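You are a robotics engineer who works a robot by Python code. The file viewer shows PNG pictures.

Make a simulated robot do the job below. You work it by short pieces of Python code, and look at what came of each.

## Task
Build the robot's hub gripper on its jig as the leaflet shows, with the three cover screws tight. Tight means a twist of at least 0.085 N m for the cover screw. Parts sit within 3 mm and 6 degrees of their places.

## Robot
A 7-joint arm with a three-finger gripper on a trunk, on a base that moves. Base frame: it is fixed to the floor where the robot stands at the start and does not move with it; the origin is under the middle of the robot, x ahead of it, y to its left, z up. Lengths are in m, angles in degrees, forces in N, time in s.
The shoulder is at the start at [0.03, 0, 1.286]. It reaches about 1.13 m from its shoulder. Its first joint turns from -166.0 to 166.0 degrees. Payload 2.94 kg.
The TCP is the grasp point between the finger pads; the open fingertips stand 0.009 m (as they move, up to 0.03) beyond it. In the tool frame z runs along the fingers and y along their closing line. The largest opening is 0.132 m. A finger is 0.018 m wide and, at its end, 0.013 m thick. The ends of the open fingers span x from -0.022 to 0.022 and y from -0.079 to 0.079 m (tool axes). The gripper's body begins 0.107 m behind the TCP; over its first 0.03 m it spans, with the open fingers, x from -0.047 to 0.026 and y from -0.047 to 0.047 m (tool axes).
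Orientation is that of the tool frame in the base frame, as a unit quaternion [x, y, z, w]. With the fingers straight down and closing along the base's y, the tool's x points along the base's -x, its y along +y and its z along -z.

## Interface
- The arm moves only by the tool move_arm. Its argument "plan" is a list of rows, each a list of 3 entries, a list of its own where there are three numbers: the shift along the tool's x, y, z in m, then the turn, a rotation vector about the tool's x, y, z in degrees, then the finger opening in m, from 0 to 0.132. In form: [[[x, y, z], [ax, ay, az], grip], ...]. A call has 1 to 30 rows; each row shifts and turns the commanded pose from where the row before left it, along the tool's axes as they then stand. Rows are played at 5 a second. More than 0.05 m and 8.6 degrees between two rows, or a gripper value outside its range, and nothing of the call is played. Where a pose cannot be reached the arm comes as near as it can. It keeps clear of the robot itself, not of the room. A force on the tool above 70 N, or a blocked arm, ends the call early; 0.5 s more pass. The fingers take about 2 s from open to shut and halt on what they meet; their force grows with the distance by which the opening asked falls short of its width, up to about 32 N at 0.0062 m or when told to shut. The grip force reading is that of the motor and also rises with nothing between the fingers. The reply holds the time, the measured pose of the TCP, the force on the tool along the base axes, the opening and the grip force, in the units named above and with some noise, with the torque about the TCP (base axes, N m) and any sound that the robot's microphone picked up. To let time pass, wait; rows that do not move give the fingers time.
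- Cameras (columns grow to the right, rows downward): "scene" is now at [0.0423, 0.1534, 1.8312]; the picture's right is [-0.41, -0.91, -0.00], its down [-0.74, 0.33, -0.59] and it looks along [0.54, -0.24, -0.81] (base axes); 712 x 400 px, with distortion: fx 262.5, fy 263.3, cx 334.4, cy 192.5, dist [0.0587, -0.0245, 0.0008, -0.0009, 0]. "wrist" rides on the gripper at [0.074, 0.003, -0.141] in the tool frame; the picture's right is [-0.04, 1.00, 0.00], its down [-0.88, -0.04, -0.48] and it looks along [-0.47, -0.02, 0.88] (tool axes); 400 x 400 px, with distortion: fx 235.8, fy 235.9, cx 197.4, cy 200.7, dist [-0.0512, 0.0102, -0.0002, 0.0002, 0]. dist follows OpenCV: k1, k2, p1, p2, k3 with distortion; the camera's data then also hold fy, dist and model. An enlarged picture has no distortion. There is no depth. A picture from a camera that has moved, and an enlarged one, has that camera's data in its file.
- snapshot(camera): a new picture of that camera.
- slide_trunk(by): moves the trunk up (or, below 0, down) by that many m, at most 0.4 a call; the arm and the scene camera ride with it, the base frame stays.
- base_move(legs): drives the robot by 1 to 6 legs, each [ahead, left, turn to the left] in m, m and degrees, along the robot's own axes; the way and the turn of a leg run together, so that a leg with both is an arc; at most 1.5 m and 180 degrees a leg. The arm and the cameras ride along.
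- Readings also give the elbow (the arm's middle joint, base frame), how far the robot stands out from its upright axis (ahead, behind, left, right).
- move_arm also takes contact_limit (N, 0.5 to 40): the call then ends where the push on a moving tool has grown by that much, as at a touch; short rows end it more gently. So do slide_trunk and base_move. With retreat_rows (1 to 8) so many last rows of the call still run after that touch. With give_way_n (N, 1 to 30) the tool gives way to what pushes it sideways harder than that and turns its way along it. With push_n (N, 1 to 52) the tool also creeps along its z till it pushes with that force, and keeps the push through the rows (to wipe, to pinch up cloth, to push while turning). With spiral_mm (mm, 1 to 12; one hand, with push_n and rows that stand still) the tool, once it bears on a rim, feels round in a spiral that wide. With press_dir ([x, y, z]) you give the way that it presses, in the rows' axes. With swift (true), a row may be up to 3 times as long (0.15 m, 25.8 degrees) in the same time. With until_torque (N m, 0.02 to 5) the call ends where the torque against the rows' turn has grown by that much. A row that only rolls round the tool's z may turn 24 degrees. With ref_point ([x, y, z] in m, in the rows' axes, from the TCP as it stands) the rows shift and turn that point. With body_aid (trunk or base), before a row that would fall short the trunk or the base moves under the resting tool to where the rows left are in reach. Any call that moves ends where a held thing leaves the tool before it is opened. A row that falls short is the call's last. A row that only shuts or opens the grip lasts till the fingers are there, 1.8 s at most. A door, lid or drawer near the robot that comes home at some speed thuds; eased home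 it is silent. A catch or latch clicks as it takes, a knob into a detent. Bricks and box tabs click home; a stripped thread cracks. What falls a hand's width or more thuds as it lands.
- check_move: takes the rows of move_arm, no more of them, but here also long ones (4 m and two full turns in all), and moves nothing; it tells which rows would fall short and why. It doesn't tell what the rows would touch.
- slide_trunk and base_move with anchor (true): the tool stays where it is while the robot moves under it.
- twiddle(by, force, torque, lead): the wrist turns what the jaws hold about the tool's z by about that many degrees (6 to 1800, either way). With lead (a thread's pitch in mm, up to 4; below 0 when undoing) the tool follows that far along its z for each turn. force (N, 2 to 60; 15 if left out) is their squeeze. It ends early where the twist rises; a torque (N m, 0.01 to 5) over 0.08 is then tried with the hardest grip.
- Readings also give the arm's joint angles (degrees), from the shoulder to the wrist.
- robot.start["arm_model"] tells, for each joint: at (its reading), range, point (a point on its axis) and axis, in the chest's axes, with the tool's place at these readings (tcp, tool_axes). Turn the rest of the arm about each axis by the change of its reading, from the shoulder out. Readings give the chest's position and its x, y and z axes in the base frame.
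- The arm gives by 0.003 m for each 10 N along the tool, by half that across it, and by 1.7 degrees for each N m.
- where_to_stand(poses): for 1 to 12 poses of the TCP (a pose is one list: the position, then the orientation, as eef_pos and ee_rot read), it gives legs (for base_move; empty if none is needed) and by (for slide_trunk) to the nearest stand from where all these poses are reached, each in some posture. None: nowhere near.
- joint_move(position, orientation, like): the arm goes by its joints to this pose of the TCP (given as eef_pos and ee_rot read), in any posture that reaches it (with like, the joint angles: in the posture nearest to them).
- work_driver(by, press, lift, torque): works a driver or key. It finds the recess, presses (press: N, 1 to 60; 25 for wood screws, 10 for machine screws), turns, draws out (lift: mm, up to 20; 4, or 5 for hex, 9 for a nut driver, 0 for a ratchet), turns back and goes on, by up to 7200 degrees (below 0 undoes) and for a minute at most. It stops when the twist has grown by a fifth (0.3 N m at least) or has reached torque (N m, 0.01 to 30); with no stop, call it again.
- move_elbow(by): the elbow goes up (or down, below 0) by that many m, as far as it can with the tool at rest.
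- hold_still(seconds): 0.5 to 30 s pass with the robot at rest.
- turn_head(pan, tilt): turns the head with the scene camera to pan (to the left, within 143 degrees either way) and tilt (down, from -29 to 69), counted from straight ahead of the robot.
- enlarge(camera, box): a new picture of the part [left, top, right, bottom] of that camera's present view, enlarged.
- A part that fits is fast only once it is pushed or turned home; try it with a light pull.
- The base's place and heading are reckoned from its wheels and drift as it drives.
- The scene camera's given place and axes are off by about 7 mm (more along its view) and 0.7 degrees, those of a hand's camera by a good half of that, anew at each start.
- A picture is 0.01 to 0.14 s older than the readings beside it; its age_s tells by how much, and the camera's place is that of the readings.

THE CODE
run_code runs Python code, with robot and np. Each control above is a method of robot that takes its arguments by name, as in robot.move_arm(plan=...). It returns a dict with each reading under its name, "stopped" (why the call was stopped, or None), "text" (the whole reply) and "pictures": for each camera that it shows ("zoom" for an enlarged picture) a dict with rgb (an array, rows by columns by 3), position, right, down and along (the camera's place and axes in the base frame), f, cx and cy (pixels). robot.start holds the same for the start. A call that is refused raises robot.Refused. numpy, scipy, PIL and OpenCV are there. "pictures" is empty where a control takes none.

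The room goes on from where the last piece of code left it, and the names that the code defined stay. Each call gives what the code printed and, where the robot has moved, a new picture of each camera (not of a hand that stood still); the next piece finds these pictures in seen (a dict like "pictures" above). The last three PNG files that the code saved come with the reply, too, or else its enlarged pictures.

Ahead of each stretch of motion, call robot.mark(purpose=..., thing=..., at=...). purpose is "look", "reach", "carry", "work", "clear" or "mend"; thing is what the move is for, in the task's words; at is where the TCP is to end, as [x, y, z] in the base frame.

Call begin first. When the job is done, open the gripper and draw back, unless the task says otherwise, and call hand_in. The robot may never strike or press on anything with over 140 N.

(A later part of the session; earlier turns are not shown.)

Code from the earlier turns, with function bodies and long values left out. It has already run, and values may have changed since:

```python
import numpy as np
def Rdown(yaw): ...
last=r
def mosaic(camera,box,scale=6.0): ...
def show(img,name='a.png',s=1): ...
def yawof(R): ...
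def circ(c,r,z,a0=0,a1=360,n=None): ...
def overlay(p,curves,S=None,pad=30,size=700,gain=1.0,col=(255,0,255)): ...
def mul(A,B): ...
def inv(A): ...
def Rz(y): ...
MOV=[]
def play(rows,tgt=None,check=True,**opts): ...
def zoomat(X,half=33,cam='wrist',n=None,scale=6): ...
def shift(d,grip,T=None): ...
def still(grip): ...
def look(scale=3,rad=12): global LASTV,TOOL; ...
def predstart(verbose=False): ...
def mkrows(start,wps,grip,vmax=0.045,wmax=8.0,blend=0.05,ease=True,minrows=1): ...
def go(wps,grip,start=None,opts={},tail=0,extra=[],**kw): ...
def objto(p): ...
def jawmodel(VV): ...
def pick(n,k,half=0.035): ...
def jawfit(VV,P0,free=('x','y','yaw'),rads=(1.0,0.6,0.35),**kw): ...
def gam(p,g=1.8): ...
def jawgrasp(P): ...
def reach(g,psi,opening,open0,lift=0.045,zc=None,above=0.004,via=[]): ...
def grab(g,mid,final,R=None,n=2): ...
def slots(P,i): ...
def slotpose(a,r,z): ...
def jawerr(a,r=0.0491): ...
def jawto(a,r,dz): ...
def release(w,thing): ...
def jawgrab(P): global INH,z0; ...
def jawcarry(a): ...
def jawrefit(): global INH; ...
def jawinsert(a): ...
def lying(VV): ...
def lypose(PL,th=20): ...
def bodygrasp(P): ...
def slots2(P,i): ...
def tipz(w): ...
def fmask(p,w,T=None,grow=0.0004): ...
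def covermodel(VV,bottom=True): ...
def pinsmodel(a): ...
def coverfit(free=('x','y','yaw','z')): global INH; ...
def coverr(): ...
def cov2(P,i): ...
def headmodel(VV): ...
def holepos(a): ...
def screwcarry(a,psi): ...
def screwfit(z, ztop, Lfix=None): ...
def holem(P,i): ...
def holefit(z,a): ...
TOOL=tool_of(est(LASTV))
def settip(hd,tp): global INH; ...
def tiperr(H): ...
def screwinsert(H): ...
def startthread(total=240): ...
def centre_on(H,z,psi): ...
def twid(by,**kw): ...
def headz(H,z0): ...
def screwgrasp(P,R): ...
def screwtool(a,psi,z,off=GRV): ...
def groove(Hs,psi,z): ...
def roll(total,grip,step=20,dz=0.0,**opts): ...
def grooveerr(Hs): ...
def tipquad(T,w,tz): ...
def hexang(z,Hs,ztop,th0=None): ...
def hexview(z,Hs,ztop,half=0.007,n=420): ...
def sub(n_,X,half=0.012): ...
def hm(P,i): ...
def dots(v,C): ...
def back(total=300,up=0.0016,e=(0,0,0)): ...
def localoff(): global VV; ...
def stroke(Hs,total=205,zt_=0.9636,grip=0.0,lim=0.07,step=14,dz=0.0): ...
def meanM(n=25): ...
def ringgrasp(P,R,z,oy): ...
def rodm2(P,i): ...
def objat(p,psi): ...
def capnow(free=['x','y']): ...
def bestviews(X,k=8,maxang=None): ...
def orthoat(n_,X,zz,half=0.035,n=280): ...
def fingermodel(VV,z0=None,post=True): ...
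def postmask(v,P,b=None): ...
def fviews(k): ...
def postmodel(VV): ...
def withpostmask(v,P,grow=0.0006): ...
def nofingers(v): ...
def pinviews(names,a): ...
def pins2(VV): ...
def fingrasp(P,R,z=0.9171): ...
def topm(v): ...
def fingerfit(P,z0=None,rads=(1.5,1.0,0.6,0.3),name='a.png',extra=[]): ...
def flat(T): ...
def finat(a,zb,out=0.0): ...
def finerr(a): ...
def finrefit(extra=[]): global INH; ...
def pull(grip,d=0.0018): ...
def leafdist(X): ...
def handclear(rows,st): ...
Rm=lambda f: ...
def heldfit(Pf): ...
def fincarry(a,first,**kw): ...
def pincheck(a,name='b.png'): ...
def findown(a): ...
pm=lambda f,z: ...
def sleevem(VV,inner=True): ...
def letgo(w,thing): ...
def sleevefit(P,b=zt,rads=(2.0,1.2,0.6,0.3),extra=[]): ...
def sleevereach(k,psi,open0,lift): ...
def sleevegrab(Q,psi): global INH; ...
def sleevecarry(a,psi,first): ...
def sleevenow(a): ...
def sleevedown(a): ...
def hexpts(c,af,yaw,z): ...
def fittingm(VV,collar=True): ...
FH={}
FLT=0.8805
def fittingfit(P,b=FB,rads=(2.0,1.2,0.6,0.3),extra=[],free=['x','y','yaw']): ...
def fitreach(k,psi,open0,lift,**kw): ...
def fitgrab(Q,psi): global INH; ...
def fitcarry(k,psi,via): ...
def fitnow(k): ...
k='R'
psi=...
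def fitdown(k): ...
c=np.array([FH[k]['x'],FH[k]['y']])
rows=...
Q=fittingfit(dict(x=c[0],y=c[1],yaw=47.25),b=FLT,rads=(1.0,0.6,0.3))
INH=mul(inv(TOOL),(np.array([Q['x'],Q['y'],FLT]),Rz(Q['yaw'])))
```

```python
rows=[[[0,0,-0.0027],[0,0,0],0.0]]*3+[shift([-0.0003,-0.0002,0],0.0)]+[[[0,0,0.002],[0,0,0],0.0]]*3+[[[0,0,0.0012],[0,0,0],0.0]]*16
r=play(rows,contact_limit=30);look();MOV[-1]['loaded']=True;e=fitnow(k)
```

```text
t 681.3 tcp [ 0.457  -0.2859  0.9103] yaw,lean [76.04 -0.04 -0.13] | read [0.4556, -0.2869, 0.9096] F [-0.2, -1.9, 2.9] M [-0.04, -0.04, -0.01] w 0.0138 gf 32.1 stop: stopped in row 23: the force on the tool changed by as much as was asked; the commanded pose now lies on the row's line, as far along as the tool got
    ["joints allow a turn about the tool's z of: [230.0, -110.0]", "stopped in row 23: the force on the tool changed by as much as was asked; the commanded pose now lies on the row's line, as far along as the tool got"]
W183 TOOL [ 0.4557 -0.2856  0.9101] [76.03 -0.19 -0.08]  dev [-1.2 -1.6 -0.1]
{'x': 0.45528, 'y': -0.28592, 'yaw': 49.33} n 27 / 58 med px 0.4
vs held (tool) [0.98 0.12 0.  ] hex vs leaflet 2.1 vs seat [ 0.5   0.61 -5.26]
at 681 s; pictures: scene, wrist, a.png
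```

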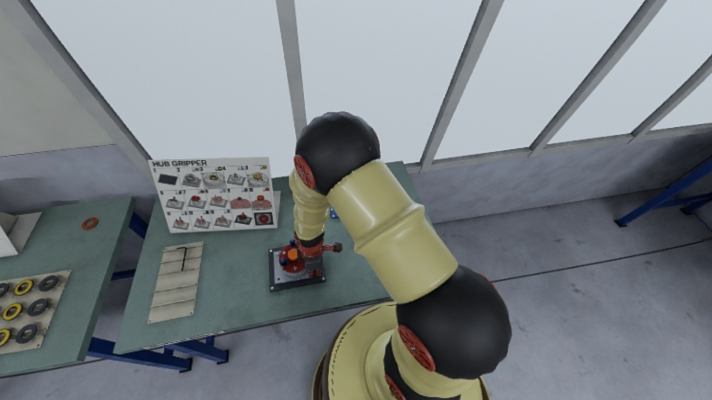

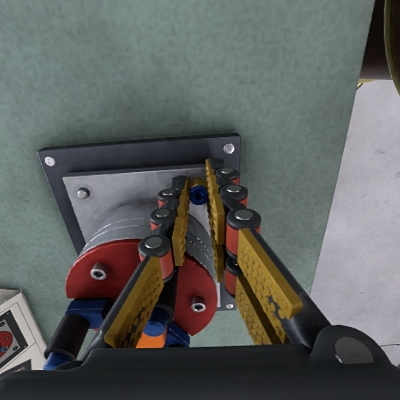

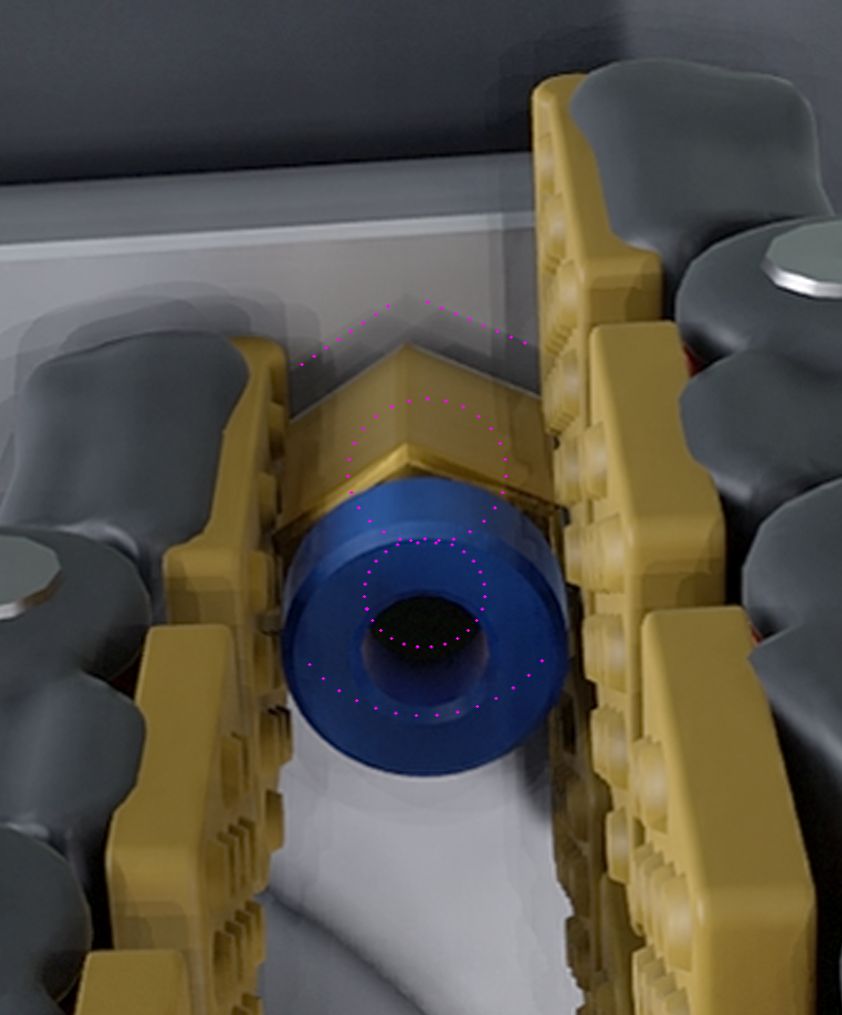

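```python
def toppose(k,psi,z):
    c=np.array([FH[k]['x'],FH[k]['y']]);R=Rdown(psi);return (np.r_[c,z]+R.apply([0,0.0055,0])*[1,1,0],R)
robot.mark(purpose='work',thing='air fitting',at=toppose(k,psi,0.9284)[0].tolist())
MOV[-1]['rebase']=True
st=predstart(True);st=(st[0]-[0,0,last['force'][2]*0.0003],st[1])
s1=(st[0]+[0,0,0.002],st[1]);s2=(st[0]+[0,0,0.025],st[1]);T=toppose(k,psi,0.933)
rows=mkrows(st,[s1],0.019,ease=False)+[still(0.019)]+mkrows(s1,[s2],0.019,vmax=0.008,ease=False)+mkrows(s2,[T],0.0,vmax=0.003,ease=False)+[still(0.0)]
play(rows,T);look()
z=zoomat([*c,0.895],(35,40));show(overlay(gam(z,1.5),[circ(c,0.007,0.9)]+tipquad(TOOL,0.0,tipz(0.0)),S=2.0,pad=120),'a.png')
```

```text
pred-now mm [ 0. -0.  0.] [ 0. -0.  0.]
t 683.1 tcp [ 0.4493 -0.2861  0.9336] yaw,lean [76.12  0.08  0.16] | read [0.4488, -0.2848, 0.9339] F [0.8, 0.0, -0.1] M [-0.02, 0.0, 0.0] w 0.0 gf 19.0 stop: None
    ["joints allow a turn about the tool's z of: [230.0, -110.0]"]
W184 TOOL [ 0.4486 -0.2847  0.9338] [76.   -0.02  0.14] err mm [-1.2  -0.41  0.84] deg [0.14 0.02 0.  ] dev [-0.9 -0.2  0.4]
at 683 s; pictures: scene, wrist, a.png
```

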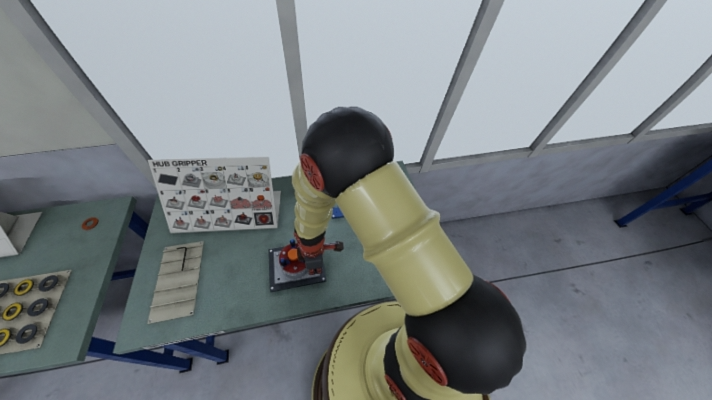

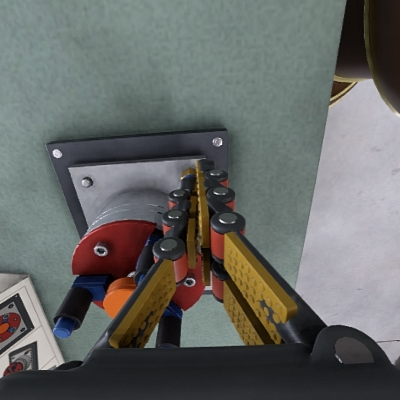

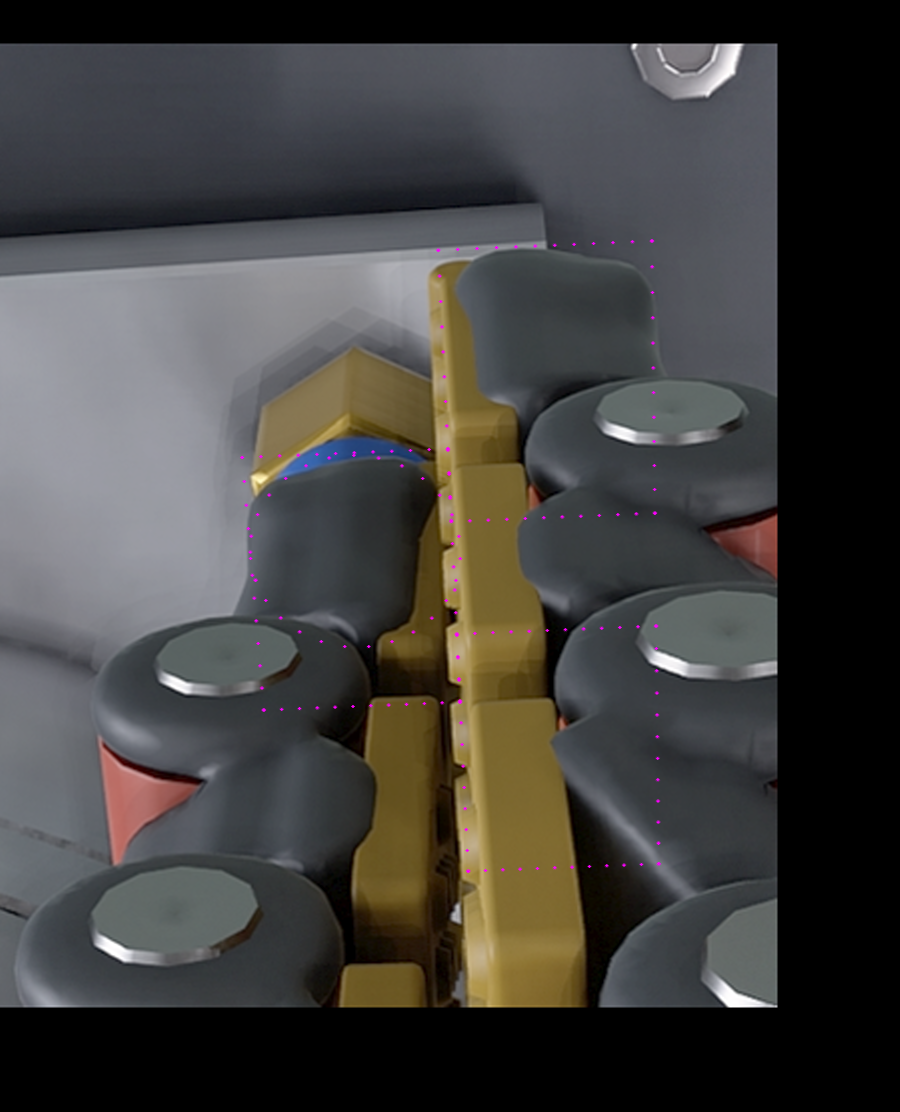

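```python
rows=[shift([0.0005,0.0002,-0.002],0.0),[[0,0,0.002],[0,0,0],0.0]]+[[[0,0,0.0012],[0,0,0],0.0]]*14
r=play(rows,contact_limit=36);look();MOV[-1]['loaded']=True
z=zoomat([*c,0.895],(35,40));show(overlay(gam(z,1.5),[circ(c,0.007,0.9)],S=2.0,pad=220),'a.png')
```

```text
t 686.9 tcp [ 0.4534 -0.2848  0.9273] yaw,lean [75.91  0.25  0.1 ] | read [0.4535, -0.2839, 0.9272] F [1.7, 1.3, 3.3] M [0.02, -0.08, 0.06] w 0.0 gf 26.3 stop: stopped in row 16: the force on the tool changed by as much as was asked; the commanded pose now lies on the row's line, as far along as the tool got
    ["joints allow a turn about the tool's z of: [230.0, -110.0]", 'heard: snap', "stopped in row 16: the force on the tool changed by as much as was asked; the commanded pose now lies on the row's line, as far along as the tool got"]
W185 TOOL [ 0.4525 -0.2837  0.9279] [76.04  0.24  0.13]  dev [-1.  -0.6  0.7]
at 687 s; pictures: scene, wrist, a.png
```

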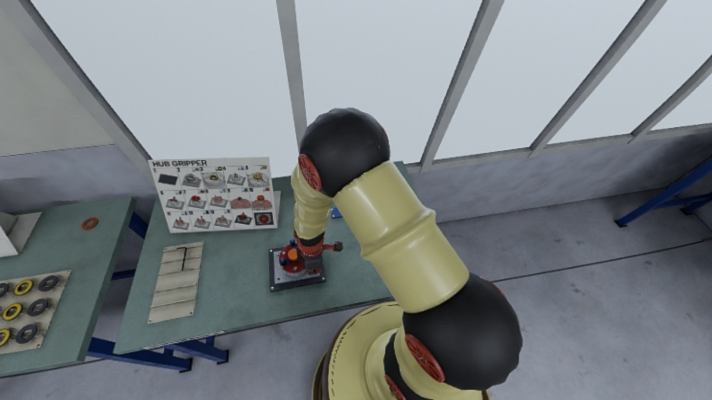

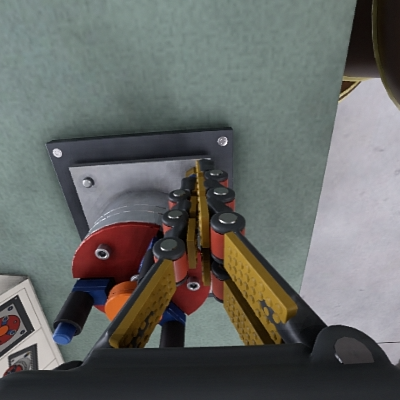

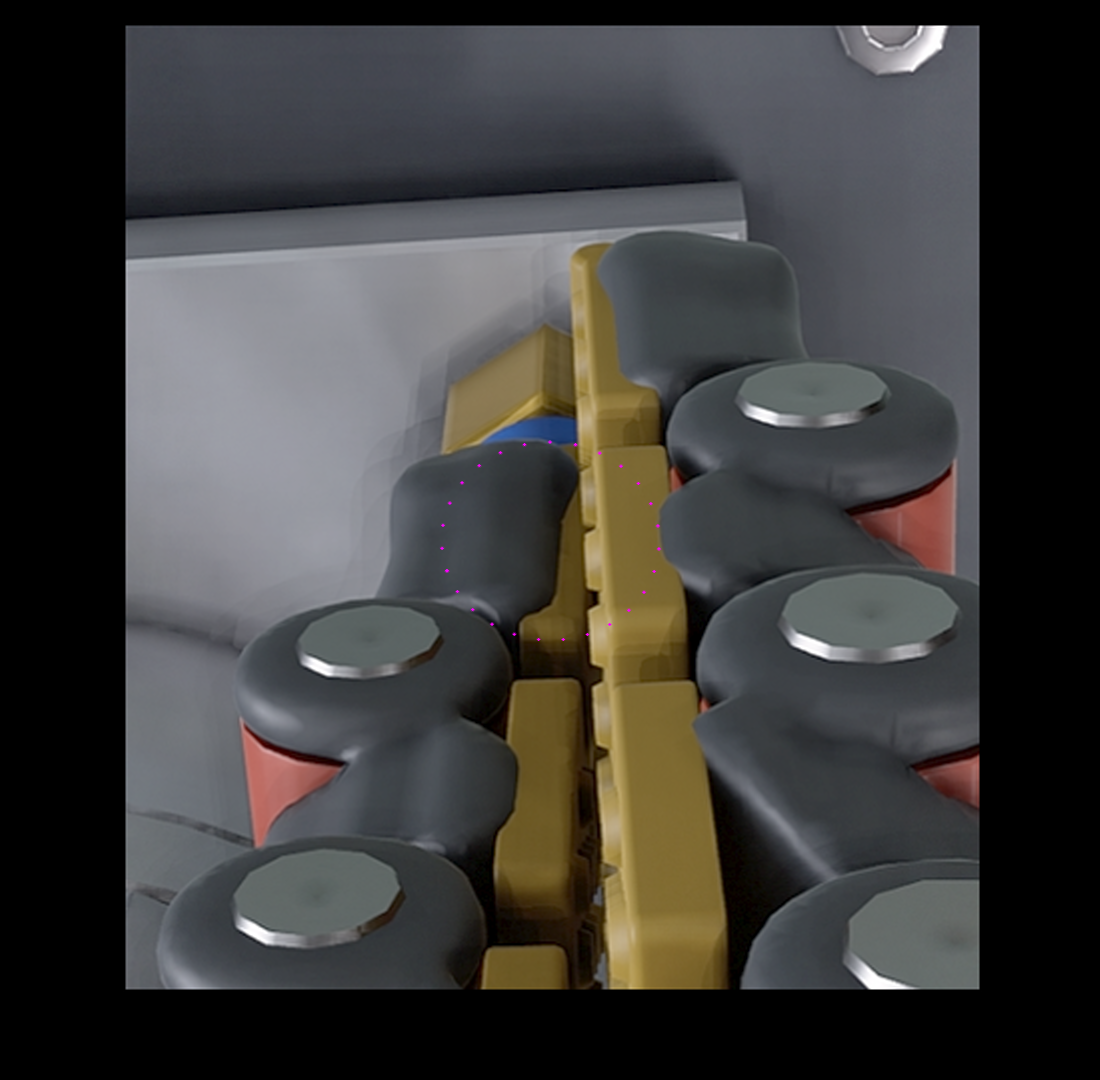

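```python
def fitcheck(k,psi):
    global INH
    c=np.array([FH[k]['x'],FH[k]['y']]);R=Rdown(psi);P0=dict(x=c[0],y=c[1])
    g=np.r_[c,0.915]-R.apply([-0.0001,0.0002,0])*[1,1,0]
    robot.mark(purpose='work',thing='air fitting',at=g.tolist())
    MOV[-1]['rebase']=True
    st=predstart(True);f=np.array(last['force']);st=(st[0]-f*[0.00015,0.00015,0.0003],R)
    s1=(st[0]+[0,0,0.0065],R);s2=(np.r_[g[:2],s1[0][2]],R)
    rows=mkrows((st[0],TOOL[1]),[s1],0.0,vmax=0.004,ease=False)+mkrows(s1,[s2],0.021,vmax=0.002,ease=False)+[still(0.021)]+mkrows(s2,[(g+[0,0,0.003],R)],0.021,vmax=0.005)
    play(rows,(g+[0,0,0.003],R),contact_limit=5);look();MOV[-1]['rebase']=True
    Q=fittingfit(dict(P0,yaw=47.25),b=FLT,rads=(1.0,0.6,0.3));print('vs hole',(np.array([Q['x'],Q['y']])-c)*1e3)
    if last['stopped']: return
    g=np.r_[(c+[Q['x'],Q['y']])/2,0.915]-R.apply([-0.0001,0.0002,0])*[1,1,0]
    go([(g,None)],0.018,vmax=0.0016,ease=False,extra=[still(0.0105)]*3);look();MOV[-1]['loaded']=True
    fz=last.get('mean force',last['force'])[2]
    return pull(0.0105,max(0.0002,(3.2+fz)*0.00028))
r=fitcheck(k,psi)
```

```text
pred-now mm [ 0. -0. -0.] [0. 0. 0.]
t 689.5 tcp [ 0.4524 -0.2879  0.9183] yaw,lean [76.04  0.16  0.06] | read [0.4525, -0.2871, 0.9176] F [-0.6, -0.4, -0.9] M [0.0, 0.01, -0.03] w 0.0206 gf 0.0 stop: None
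    ["joints allow a turn about the tool's z of: [230.0, -110.0]"]
W186 TOOL [ 0.4519 -0.2875  0.918 ] [76.04  0.07  0.06] err mm [-3.38 -1.77  0.05] deg [ 0.06 -0.07  0.04] dev [-0.5 -1.3 -0.1]
{'x': 0.45513, 'y': -0.28553, 'yaw': 47.33} n 78 / 78 med px 0.4
vs hole [0.0027 0.0731]
pred-now mm [0. 0. 0.] [-0.  0.  0.]
t 692.2 tcp [ 0.4559 -0.2853  0.9151] yaw,lean [76.05 -0.44 -0.35] | read [0.4555, -0.286, 0.9143] F [-0.7, 0.7, 0.2] M [-0.03, 0.06, 0.0] w 0.0141 gf 13.5 stop: None
    ['mean force: [-1.16, 0.77, -0.15]', "joints allow a turn about the tool's z of: [230.0, -110.0]", 'heard: pop']
W187 TOOL [ 0.456  -0.2846  0.9153] [76.02 -0.37 -0.23] err mm [0.72 1.08 0.25] deg [-0.29  0.44 -0.02] dev [-0.4 -1.3  0.1]
t 693.3 tcp [ 0.4561 -0.284   0.9159] yaw,lean [76.03 -0.23 -0.29] | read [0.4553, -0.2841, 0.9169] F [-0.1, -1.7, 1.3] M [-0.03, -0.02, 0.01] w 0.0141 gf 14.2 stop: None
    ['mean force: [-0.04, -1.01, 0.75]', "joints allow a turn about the tool's z of: [230.0, -110.0]"]
W188 TOOL [ 0.4558 -0.2843  0.916 ] [76.04 -0.27 -0.27]  dev [-0.5 -2.   0.3]
pull: rose mm 0.75 force [-0.04, -1.01, 0.75]
at 693 s; pictures: scene, wrist, a.png
```

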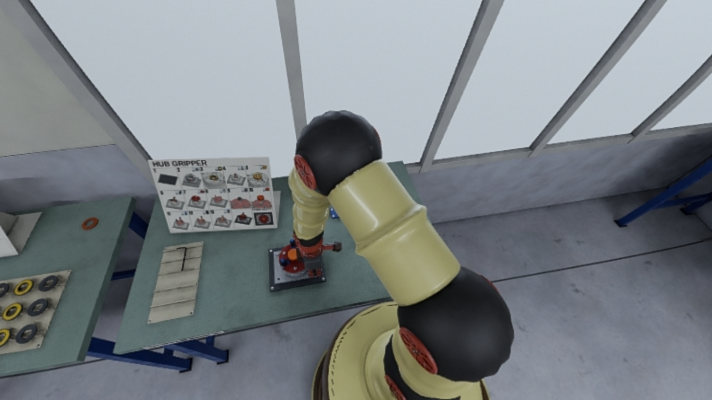

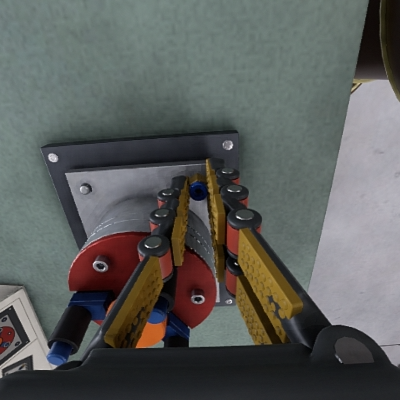

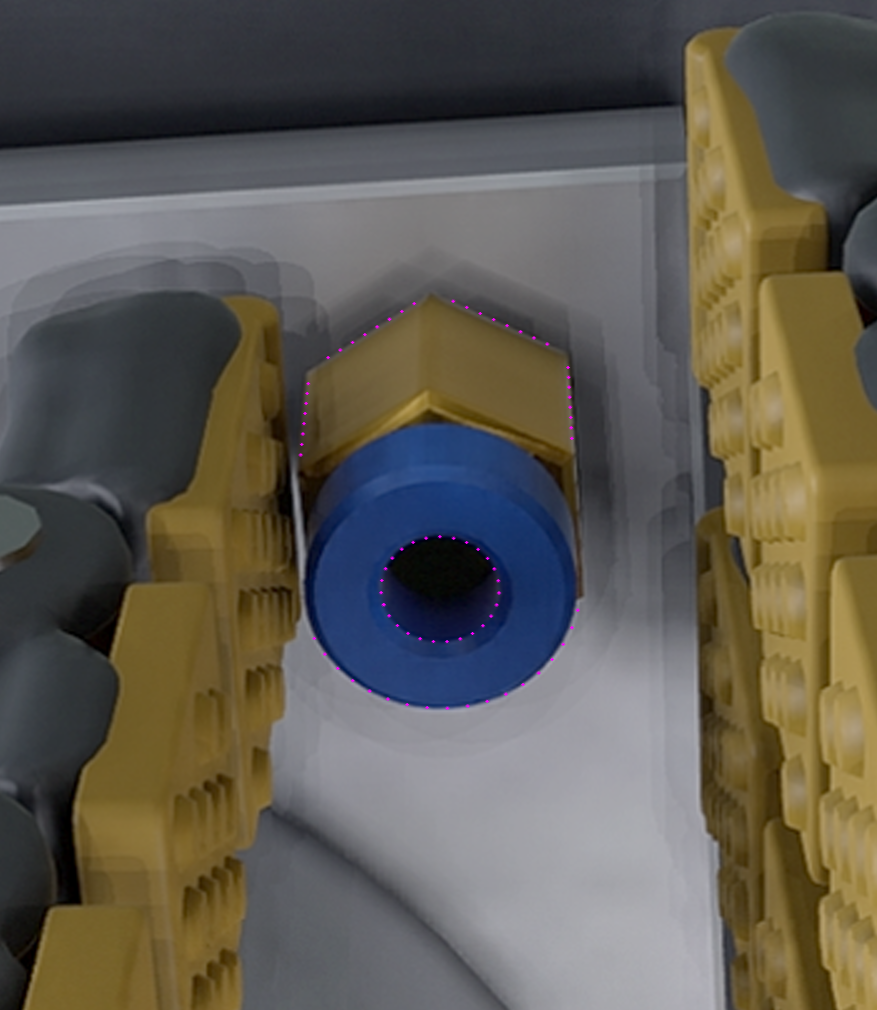

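```python
robot.mark(purpose='mend',thing='air fitting',at=(TOOL[0]+[0,0,0.022]).tolist())
Q=fittingfit(dict(x=c[0],y=c[1],yaw=47.25),b=FLT+0.001,rads=(1.2,0.6,0.3));print('vs hole',(np.array([Q['x'],Q['y']])-c)*1e3)
play([still(0.0)]+[[[0,0,-0.0044],[0,0,0],0.0]]*5);look();MOV[-1]['rebase']=True
# height in the grip from the free-hanging view
cg=mul(TOOL,(np.array([0,0.0002,0.034]),Rz(0)))[0]
Q=fittingfit(dict(x=cg[0],y=cg[1],yaw=47.25),b=cg[2],rads=(1.5,1.0,0.6,0.3),extra=[circ(c,0.00413,0.8799)])
print(TOOL[1].inv().apply([Q['x']-TOOL[0][0],Q['y']-TOOL[0][1],0])*1e3)
p=mosaic('scene',[300,255,335,290],6);show(gam(p,1.5)['rgb'],'b.png',4)
```

```text
{'x': 0.45528, 'y': -0.28521, 'yaw': 48.01} n 57 / 58 med px 0.25
vs hole [0.1509 0.3906]
t 695.4 tcp [ 0.4571 -0.2837  0.9382] yaw,lean [76.02 -0.16  0.07] | read [0.4545, -0.2847, 0.9378] F [-0.3, 0.3, 0.4] M [-0.01, -0.01, 0.04] w 0.0141 gf 31.9 stop: None
    ["joints allow a turn about the tool's z of: [230.0, -110.0]"]
W189 TOOL [ 0.4561 -0.2841  0.9382] [76.03 -0.11  0.12]  dev [-1.3 -2.1  0.1]
{'x': 0.45563, 'y': -0.28506, 'yaw': 45.73} n 58 / 58 med px 0.35
[ 1.0766  0.2536 -0.0011]
at 695 s; pictures: scene, wrist, a.png
```

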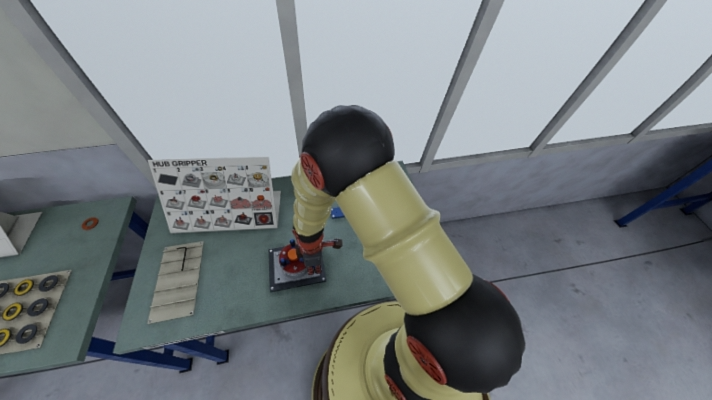

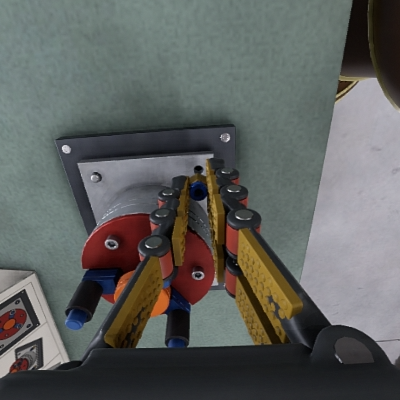

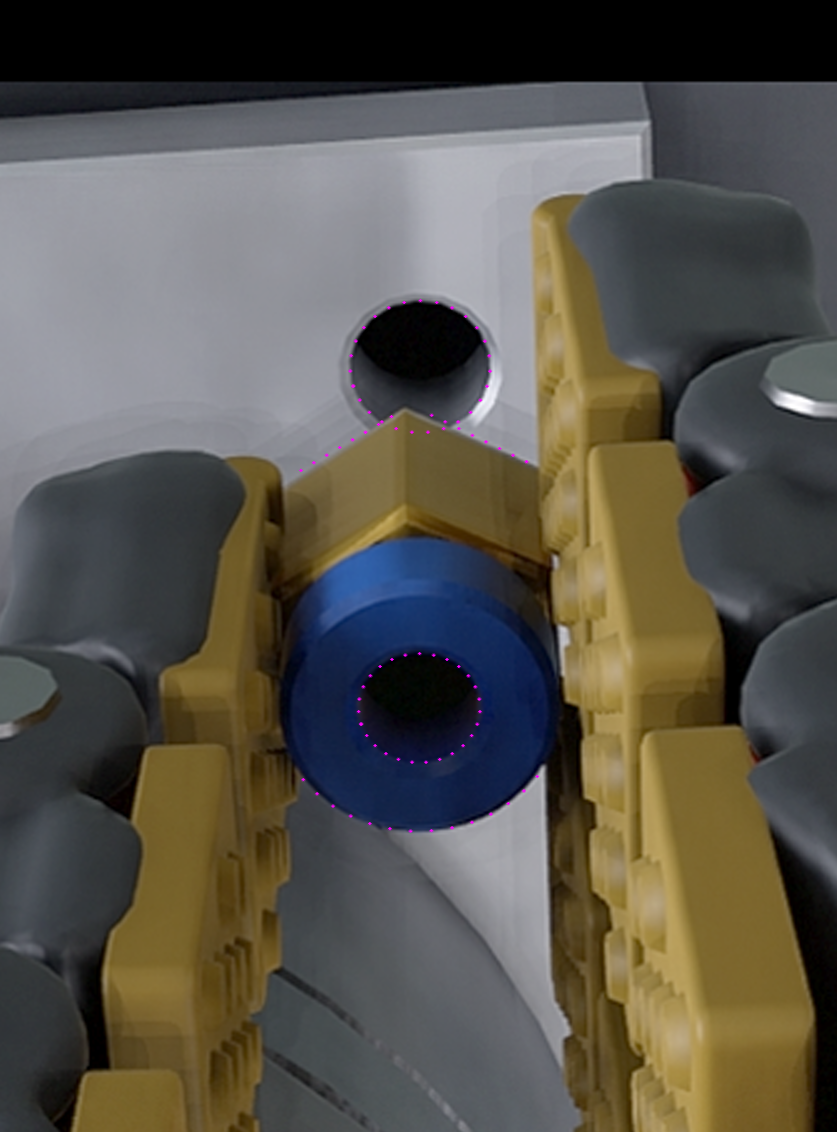

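```python
INH=(np.array([0.00087,0.00025,0.0345]),(TOOL[1].inv()*Rz(46.5)))
go([objto([*c,FLT+0.0115])],0.0,vmax=0.003,opts=dict(contact_limit=4));look();e=fitnow(k)
if np.linalg.norm(e[:2])<0.0014 and not last['stopped']:
    go([objto([*c,FLT+0.0102]),objto([*c,FLT-0.008])],0.0,vmax=0.0012,blend=0.0003,ease=False,opts=dict(contact_limit=17));look();MOV[-1]['loaded']=True;e=fitnow(k)
```

```text
pred-now mm [-0.  0.  0.] [-0.  0. -0.]
t 697.5 tcp [ 0.4566 -0.2866  0.9251] yaw,lean [75.98 -0.02  0.15] | read [0.4549, -0.2864, 0.9261] F [-0.5, -0.4, -0.2] M [-0.01, -0.04, 0.01] w 0.0141 gf 32.0 stop: None
    ["joints allow a turn about the tool's z of: [230.0, -110.0]"]
W190 TOOL [ 0.4556 -0.2859  0.9259] [76.04 -0.14  0.14] err mm [-0.02 -1.   -0.62] deg [0.02 0.02 0.01] dev [-0.9 -1.   1. ]
{'x': 0.45517, 'y': -0.28659, 'yaw': 47.53} n 58 / 58 med px 0.25
vs held (tool) [-0.02 -0.07 -0.  ] hex vs leaflet 0.3 vs seat [-0.04 -0.99 10.88]
pred-now mm [0.   0.19 0.12] [-0.01 -0.01 -0.01]
t 701.5 tcp [ 0.4567 -0.2848  0.9143] yaw,lean [76.02 -0.2   0.15] | read [0.4566, -0.2842, 0.9141] F [-1.9, 0.0, 1.1] M [0.02, 0.03, -0.04] w 0.0141 gf 31.4 stop: stopped in row 17: the force on the tool changed by as much as was asked; the commanded pose now lies on the row's line, as far along as the tool got
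    ["joints allow a turn about the tool's z of: [230.0, -110.0]", "stopped in row 17: the force on the tool changed by as much as was asked; the commanded pose now lies on the row's line, as far along as the tool got"]
W191 TOOL [ 0.456  -0.2848  0.9142] [76.02 -0.25  0.13] err mm [0.36 0.07 7.21] deg [-0.01  0.13 -0.02] dev [-0.8 -1.7  0.1]
{'x': 0.45562, 'y': -0.28511, 'yaw': 48.25} n 56 / 58 med px 0.49
vs held (tool) [-0.47 -0.09  0.  ] hex vs leaflet 1.0 vs seat [ 0.29  0.06 -0.79]
at 702 s; pictures: scene, wrist, a.png
```

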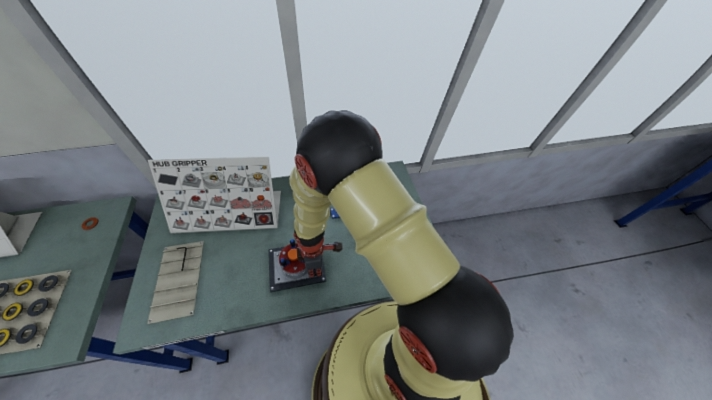

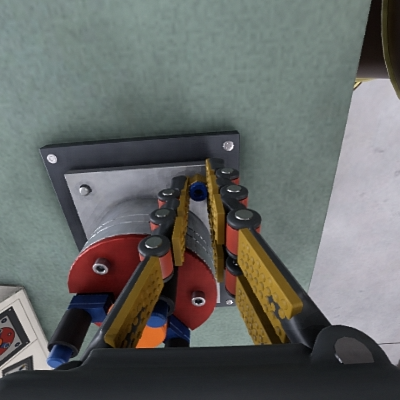

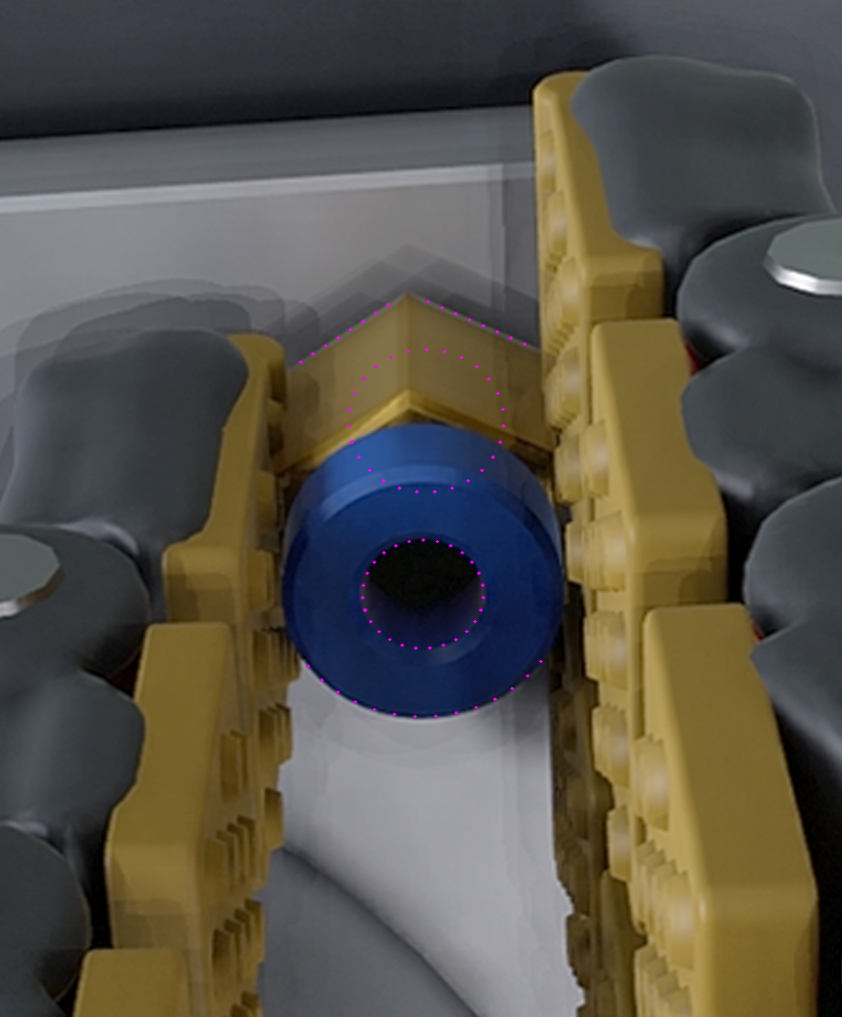

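```python
import inspect
k,psi='R',76
print(last['force'],last['width'],TOOL[0],yawof(TOOL[1]))
tp=toppose(k,psi,0.933)
robot.mark(purpose='work',thing='air fitting',at=toppose(k,psi,0.9284)[0].tolist())
st=predstart(True);f=np.array(last.get('mean force',last['force']));print(st[0],f)
st=(np.r_[st[0][:2],TOOL[0][2]-f[2]*0.0003],st[1])
s0=(st[0]+[0,0,0.002+max(0,f[2])*0.0003],st[1]);s1=(st[0]+[0,0,0.025],st[1])
rows=mkrows(st,[s0],0.019,vmax=0.01,ease=False)+[still(0.019)]+mkrows(s0,[s1],0.019,vmax=0.008,ease=False)+mkrows(s1,[tp],0.0,vmax=0.003,ease=False)+[still(0.0)]
print(len(rows),tp[0],s0[0],s1[0])
for r in rows: print(np.round(np.array(r[0])*1e3,1),np.round(r[1],1),r[2])
```

```text
[-1.9, 0.0, 1.1] 0.0141 [ 0.456  -0.2848  0.9142] [76.0178 -0.2549  0.1257]
pred-now mm [-0.1   0.06 -0.06] [ 0.01 -0.13  0.02]
[ 0.4559 -0.2848  0.9141] [-1.9  0.   1.1]
9 [ 0.4498 -0.2843  0.933 ] [ 0.4559 -0.2848  0.9162] [ 0.4559 -0.2848  0.9389]
[-0.   0.  -2.3] [0. 0. 0.] 0.019
[0. 0. 0.] [0 0 0] 0.019
[-0.   0.  -7.6] [0. 0. 0.] 0.019
[-0.   0.  -7.6] [0. 0. 0.] 0.019
[-0.   0.  -7.6] [0. 0. 0.] 0.019
[0.3 2.  2. ] [0.1 0.  0. ] 0.0
[0.3 2.  2. ] [0.1 0.  0. ] 0.0
[0.3 2.  2. ] [0.1 0.  0. ] 0.0
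[0. 0. 0.] [0 0 0] 0.0
at 702 s; pictures: none, as the robot has not moved
```

```python
play(rows,tp);look();MOV[-1]['rebase']=True
c=np.array([FH[k]['x'],FH[k]['y']])
Q=fittingfit(dict(x=c[0],y=c[1],yaw=47.25),b=FLT,rads=(1.0,0.6,0.3));print('vs hole',(np.array([Q['x'],Q['y']])-c)*1e3,Q)
print((TOOL[0]-tp[0])*1e3)
```

```text
t 703.4 tcp [ 0.4503 -0.2829  0.9342] yaw,lean [75.94  0.3  -0.19] | read [0.4488, -0.2839, 0.9344] F [0.7, 1.7, -0.1] M [0.01, -0.01, 0.02] w 0.0 gf 26.4 stop: None
    ["joints allow a turn about the tool's z of: [230.0, -110.0]"]
W192 TOOL [ 0.4492 -0.2839  0.9337] [76.01  0.21 -0.24] err mm [-0.6   0.42  0.68] deg [-0.24 -0.21  0.01] dev [-1.1 -2.5 -0.3]
{'x': 0.4555, 'y': -0.28527, 'yaw': 48.83} n 22 / 22 med px 0.33
vs hole [0.3712 0.3356] {'af': 0.0139, 'hh': 0.0135, 'h': 0.0195, 'R': 0.007, 'r': 0.00293, 'x': np.float64(0.4554996901944329), 'y': np.float64(-0.28526607912044205), 'yaw': np.float64(48.82971227154178), 'yaw0': 47.25, 'x0': np.float64(0.45512849839774655), 'y0': np.float64(-0.2856016303325192), 'z0': 0.8805}
[-0.5959  0.4195  0.6804]
at 703 s; pictures: scene, wrist, a.png
```

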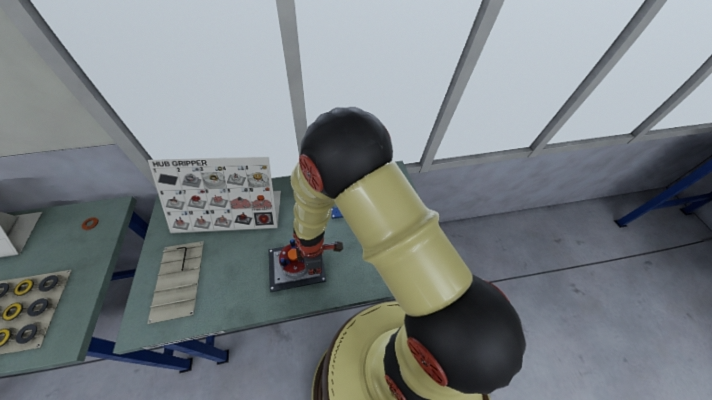

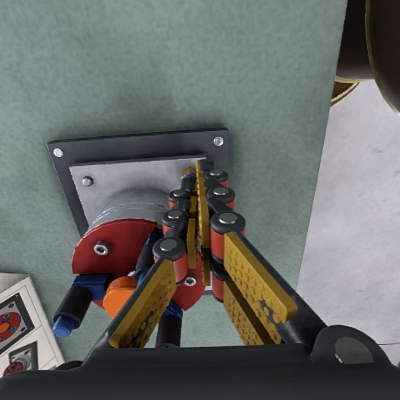

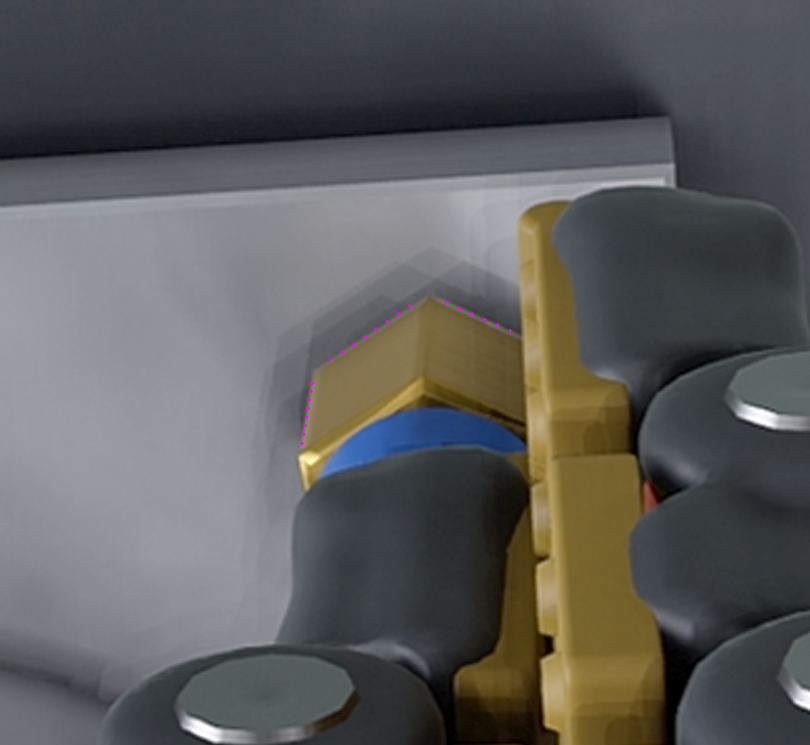

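```python
rows=[shift([0,0,-0.002],0.0)]*2+[shift([0,0,-0.0012],0.0)]*14
r=play(rows,contact_limit=36);print(r['text'][:900]);look();MOV[-1]['loaded']=True
```

```text
t 707.1 tcp [ 0.4523 -0.2843  0.9277] yaw,lean [76.05  0.32 -0.19] | read [0.451, -0.2836, 0.9276] F [2.5, 0.6, 3.9] M [0.01, -0.1, -0.04] w 0.0 gf 26.6 stop: stopped in row 16: the force on the tool changed by as much as was asked; the commanded pose now lies on the row's line, as far along as the tool got
    ["joints allow a turn about the tool's z of: [230.0, -110.0]", 'heard: snap', "stopped in row 16: the force on the tool changed by as much as was asked; the commanded pose now lies on the row's line, as far along as the tool got"]
time_s: 707.1
eef_pos: [0.451, -0.2836, 0.9276]
ee_rot: [-0.615, 0.788, -0.004, 0.001]
force: [2.5, 0.6, 3.9]
moment: [0.01, -0.1, -0.04]
width: 0.0
gripper_force: 26.6
joint angles: [-13.0, 7.0, 49.5, 110.6, -1.2, 12.4, -62.1]
elbow: [0.3161, -0.3134, 1.5945]
joints allow a turn about the tool's z of: [230.0, -110.0]
trunk travel left (down, up): [-0.345, 0.195]
robot x, y, heading: [0.0544, -0.3675, -0.3]
stands out: [0.45, 0.301, 0.277, 0.27]
chest position: [0.0597, -0.3638, 1.2802]
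chest axes: [[1.0, -0.0034, -0.0036], [0.0034, 1.0, -0.0017], [0.0036, 0.0016, 1.0]]
head pan, tilt: [-24.1, 53.8]
heard: snap
stopped in row 16: the force on the tool changed by as much as was asked; the commanded pose now lies on the row's line, as far along as the tool got
W193 TOOL [ 0.452  -0.2837  0.9279] [75.99  0.28 -0.21]  dev [-0.6 -1.   0.4]
at 707 s; pictures: scene, wrist, 3748_zoom.png, 3749_zoom.png, 3750_zoom.png
```

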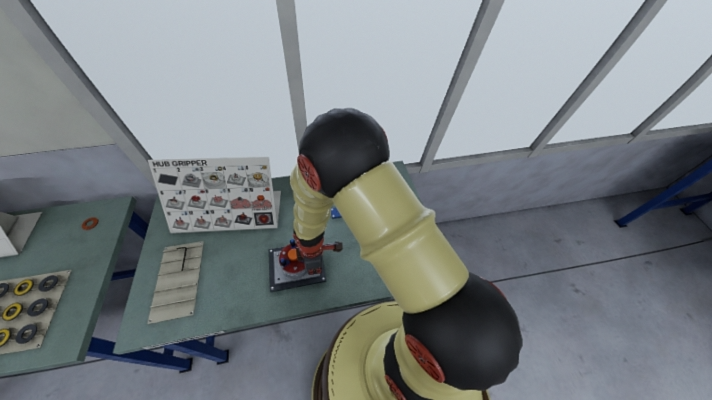

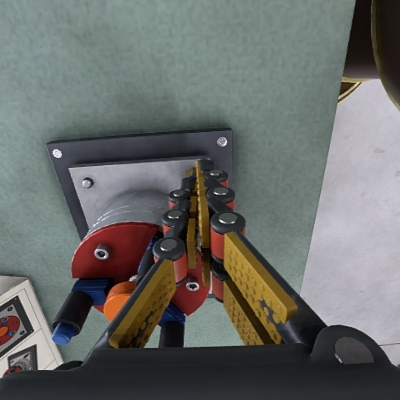

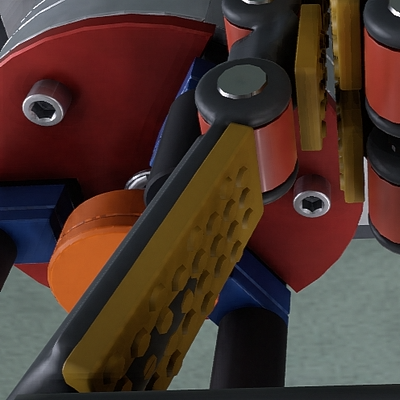

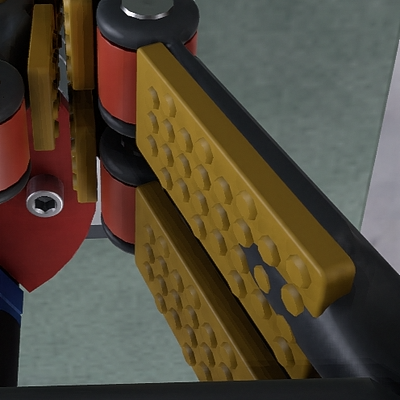

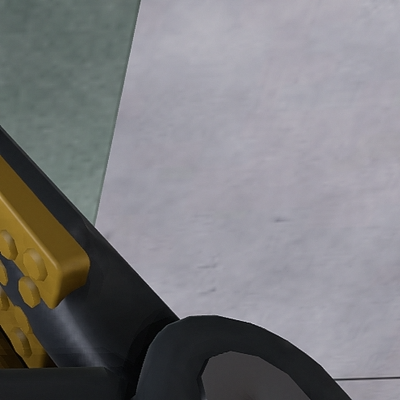

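```python
c=np.array([FH[k]['x'],FH[k]['y']]);R=Rdown(psi)
g=np.r_[c,0.915]-R.apply([-0.0001,0.0002,0])*[1,1,0]
robot.mark(purpose='work',thing='air fitting',at=g.tolist())
st=(np.array([0.4495,-0.2839,TOOL[0][2]-3.9*0.0003]),TOOL[1])
s1=(st[0]+[0,0,0.0075],R);s2=(np.r_[g[:2],s1[0][2]],R);s3=(np.r_[g[:2],0.928],R)
rows=mkrows(st,[s1],0.0,vmax=0.004,ease=False)+mkrows(s1,[s2],0.021,vmax=0.002,ease=False)+[still(0.021)]+mkrows(s2,[s3],0.021,vmax=0.004)
play(rows,s3,contact_limit=5);look();MOV[-1]['rebase']=True
Q=fittingfit(dict(x=c[0],y=c[1],yaw=47.25),b=FLT,rads=(1.0,0.6,0.3));print('vs hole',(np.array([Q['x'],Q['y']])-c)*1e3)
```

```text
t 709.6 tcp [ 0.4552 -0.2861  0.9274] yaw,lean [75.92 -0.47  0.01] | read [0.4552, -0.2855, 0.9278] F [-0.8, 0.3, -0.9] M [-0.01, -0.01, -0.02] w 0.0211 gf 0.1 stop: None
    ["joints allow a turn about the tool's z of: [230.0, -110.0]"]
W194 TOOL [ 0.4549 -0.2854  0.9276] [75.97 -0.48  0.02] err mm [-0.36  0.34 -0.42] deg [ 0.02  0.48 -0.03] dev [-0.5 -1.   0.3]
{'x': 0.45521, 'y': -0.28564, 'yaw': 47.43} n 80 / 80 med px 0.39
vs hole [ 0.0835 -0.0368]
at 710 s; pictures: scene, wrist, a.png
```

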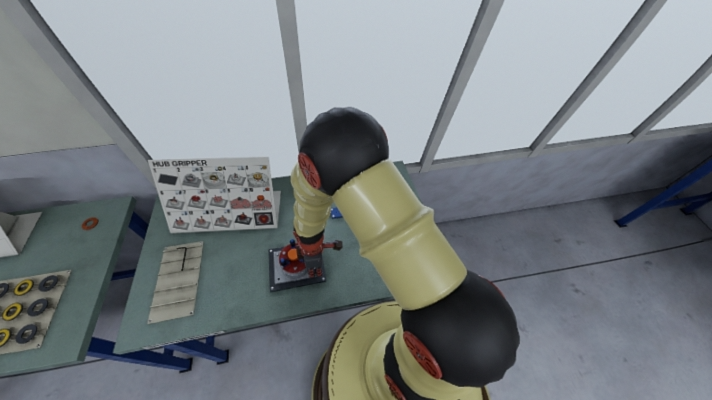

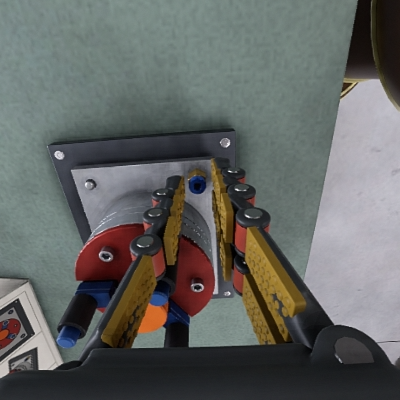

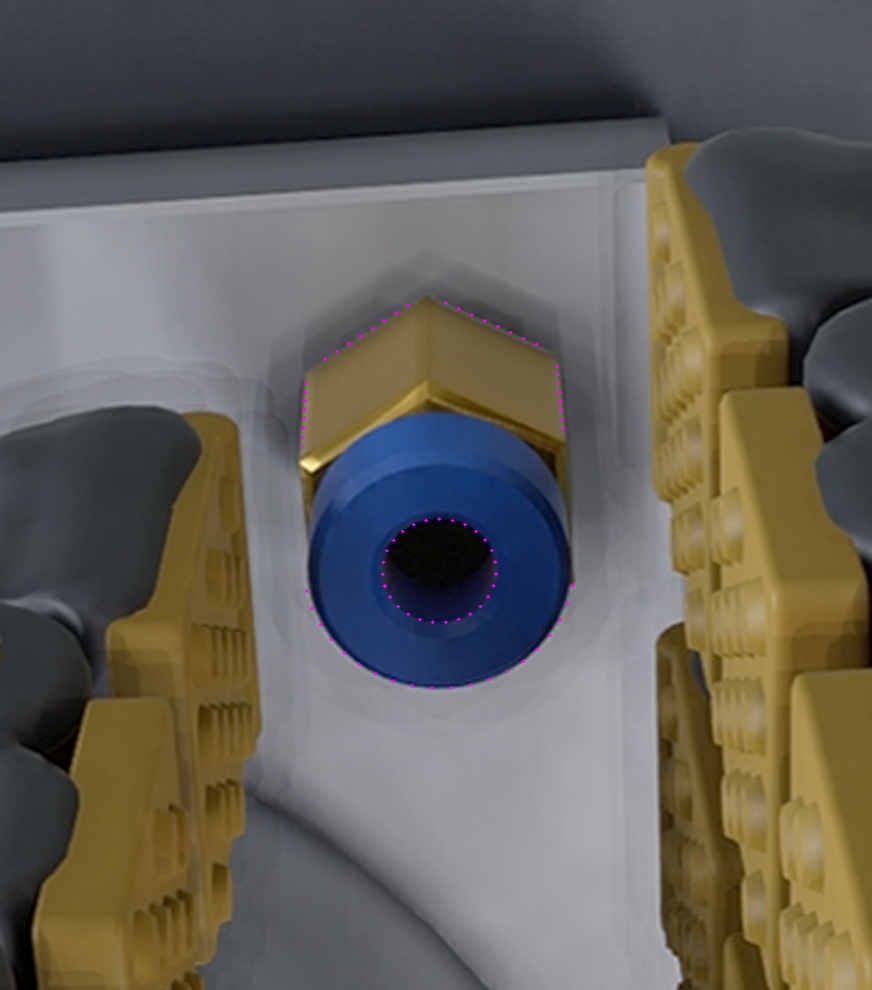

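```python
r=go([(g,None)],0.019,vmax=0.004,ease=True,extra=[still(0.0105)]*3);look();MOV[-1]['loaded']=True
print(last.get('mean force'),last['force'])
```

```text
pred-now mm [0. 0. 0.] [ 0. -0. -0.]
t 712.5 tcp [ 0.456  -0.2869  0.9161] yaw,lean [75.92 -0.33 -0.13] | read [0.4548, -0.2863, 0.9166] F [-1.9, 0.8, 1.6] M [0.02, 0.05, 0.0] w 0.0142 gf 13.8 stop: None
    ['mean force: [-1.81, 0.1, 1.63]', "joints allow a turn about the tool's z of: [230.0, -110.0]"]
W195 TOOL [ 0.4556 -0.2862  0.9155] [75.96 -0.42 -0.08] err mm [ 0.29 -0.4   0.47] deg [-0.1  -0.07 -0.01] dev [-0.4 -1.1 -0.5]
[-1.81, 0.1, 1.63] [-1.9, 0.8, 1.6]
at 713 s; pictures: scene, wrist, 3782_zoom.png, 3783_zoom.png, 3784_zoom.png
```

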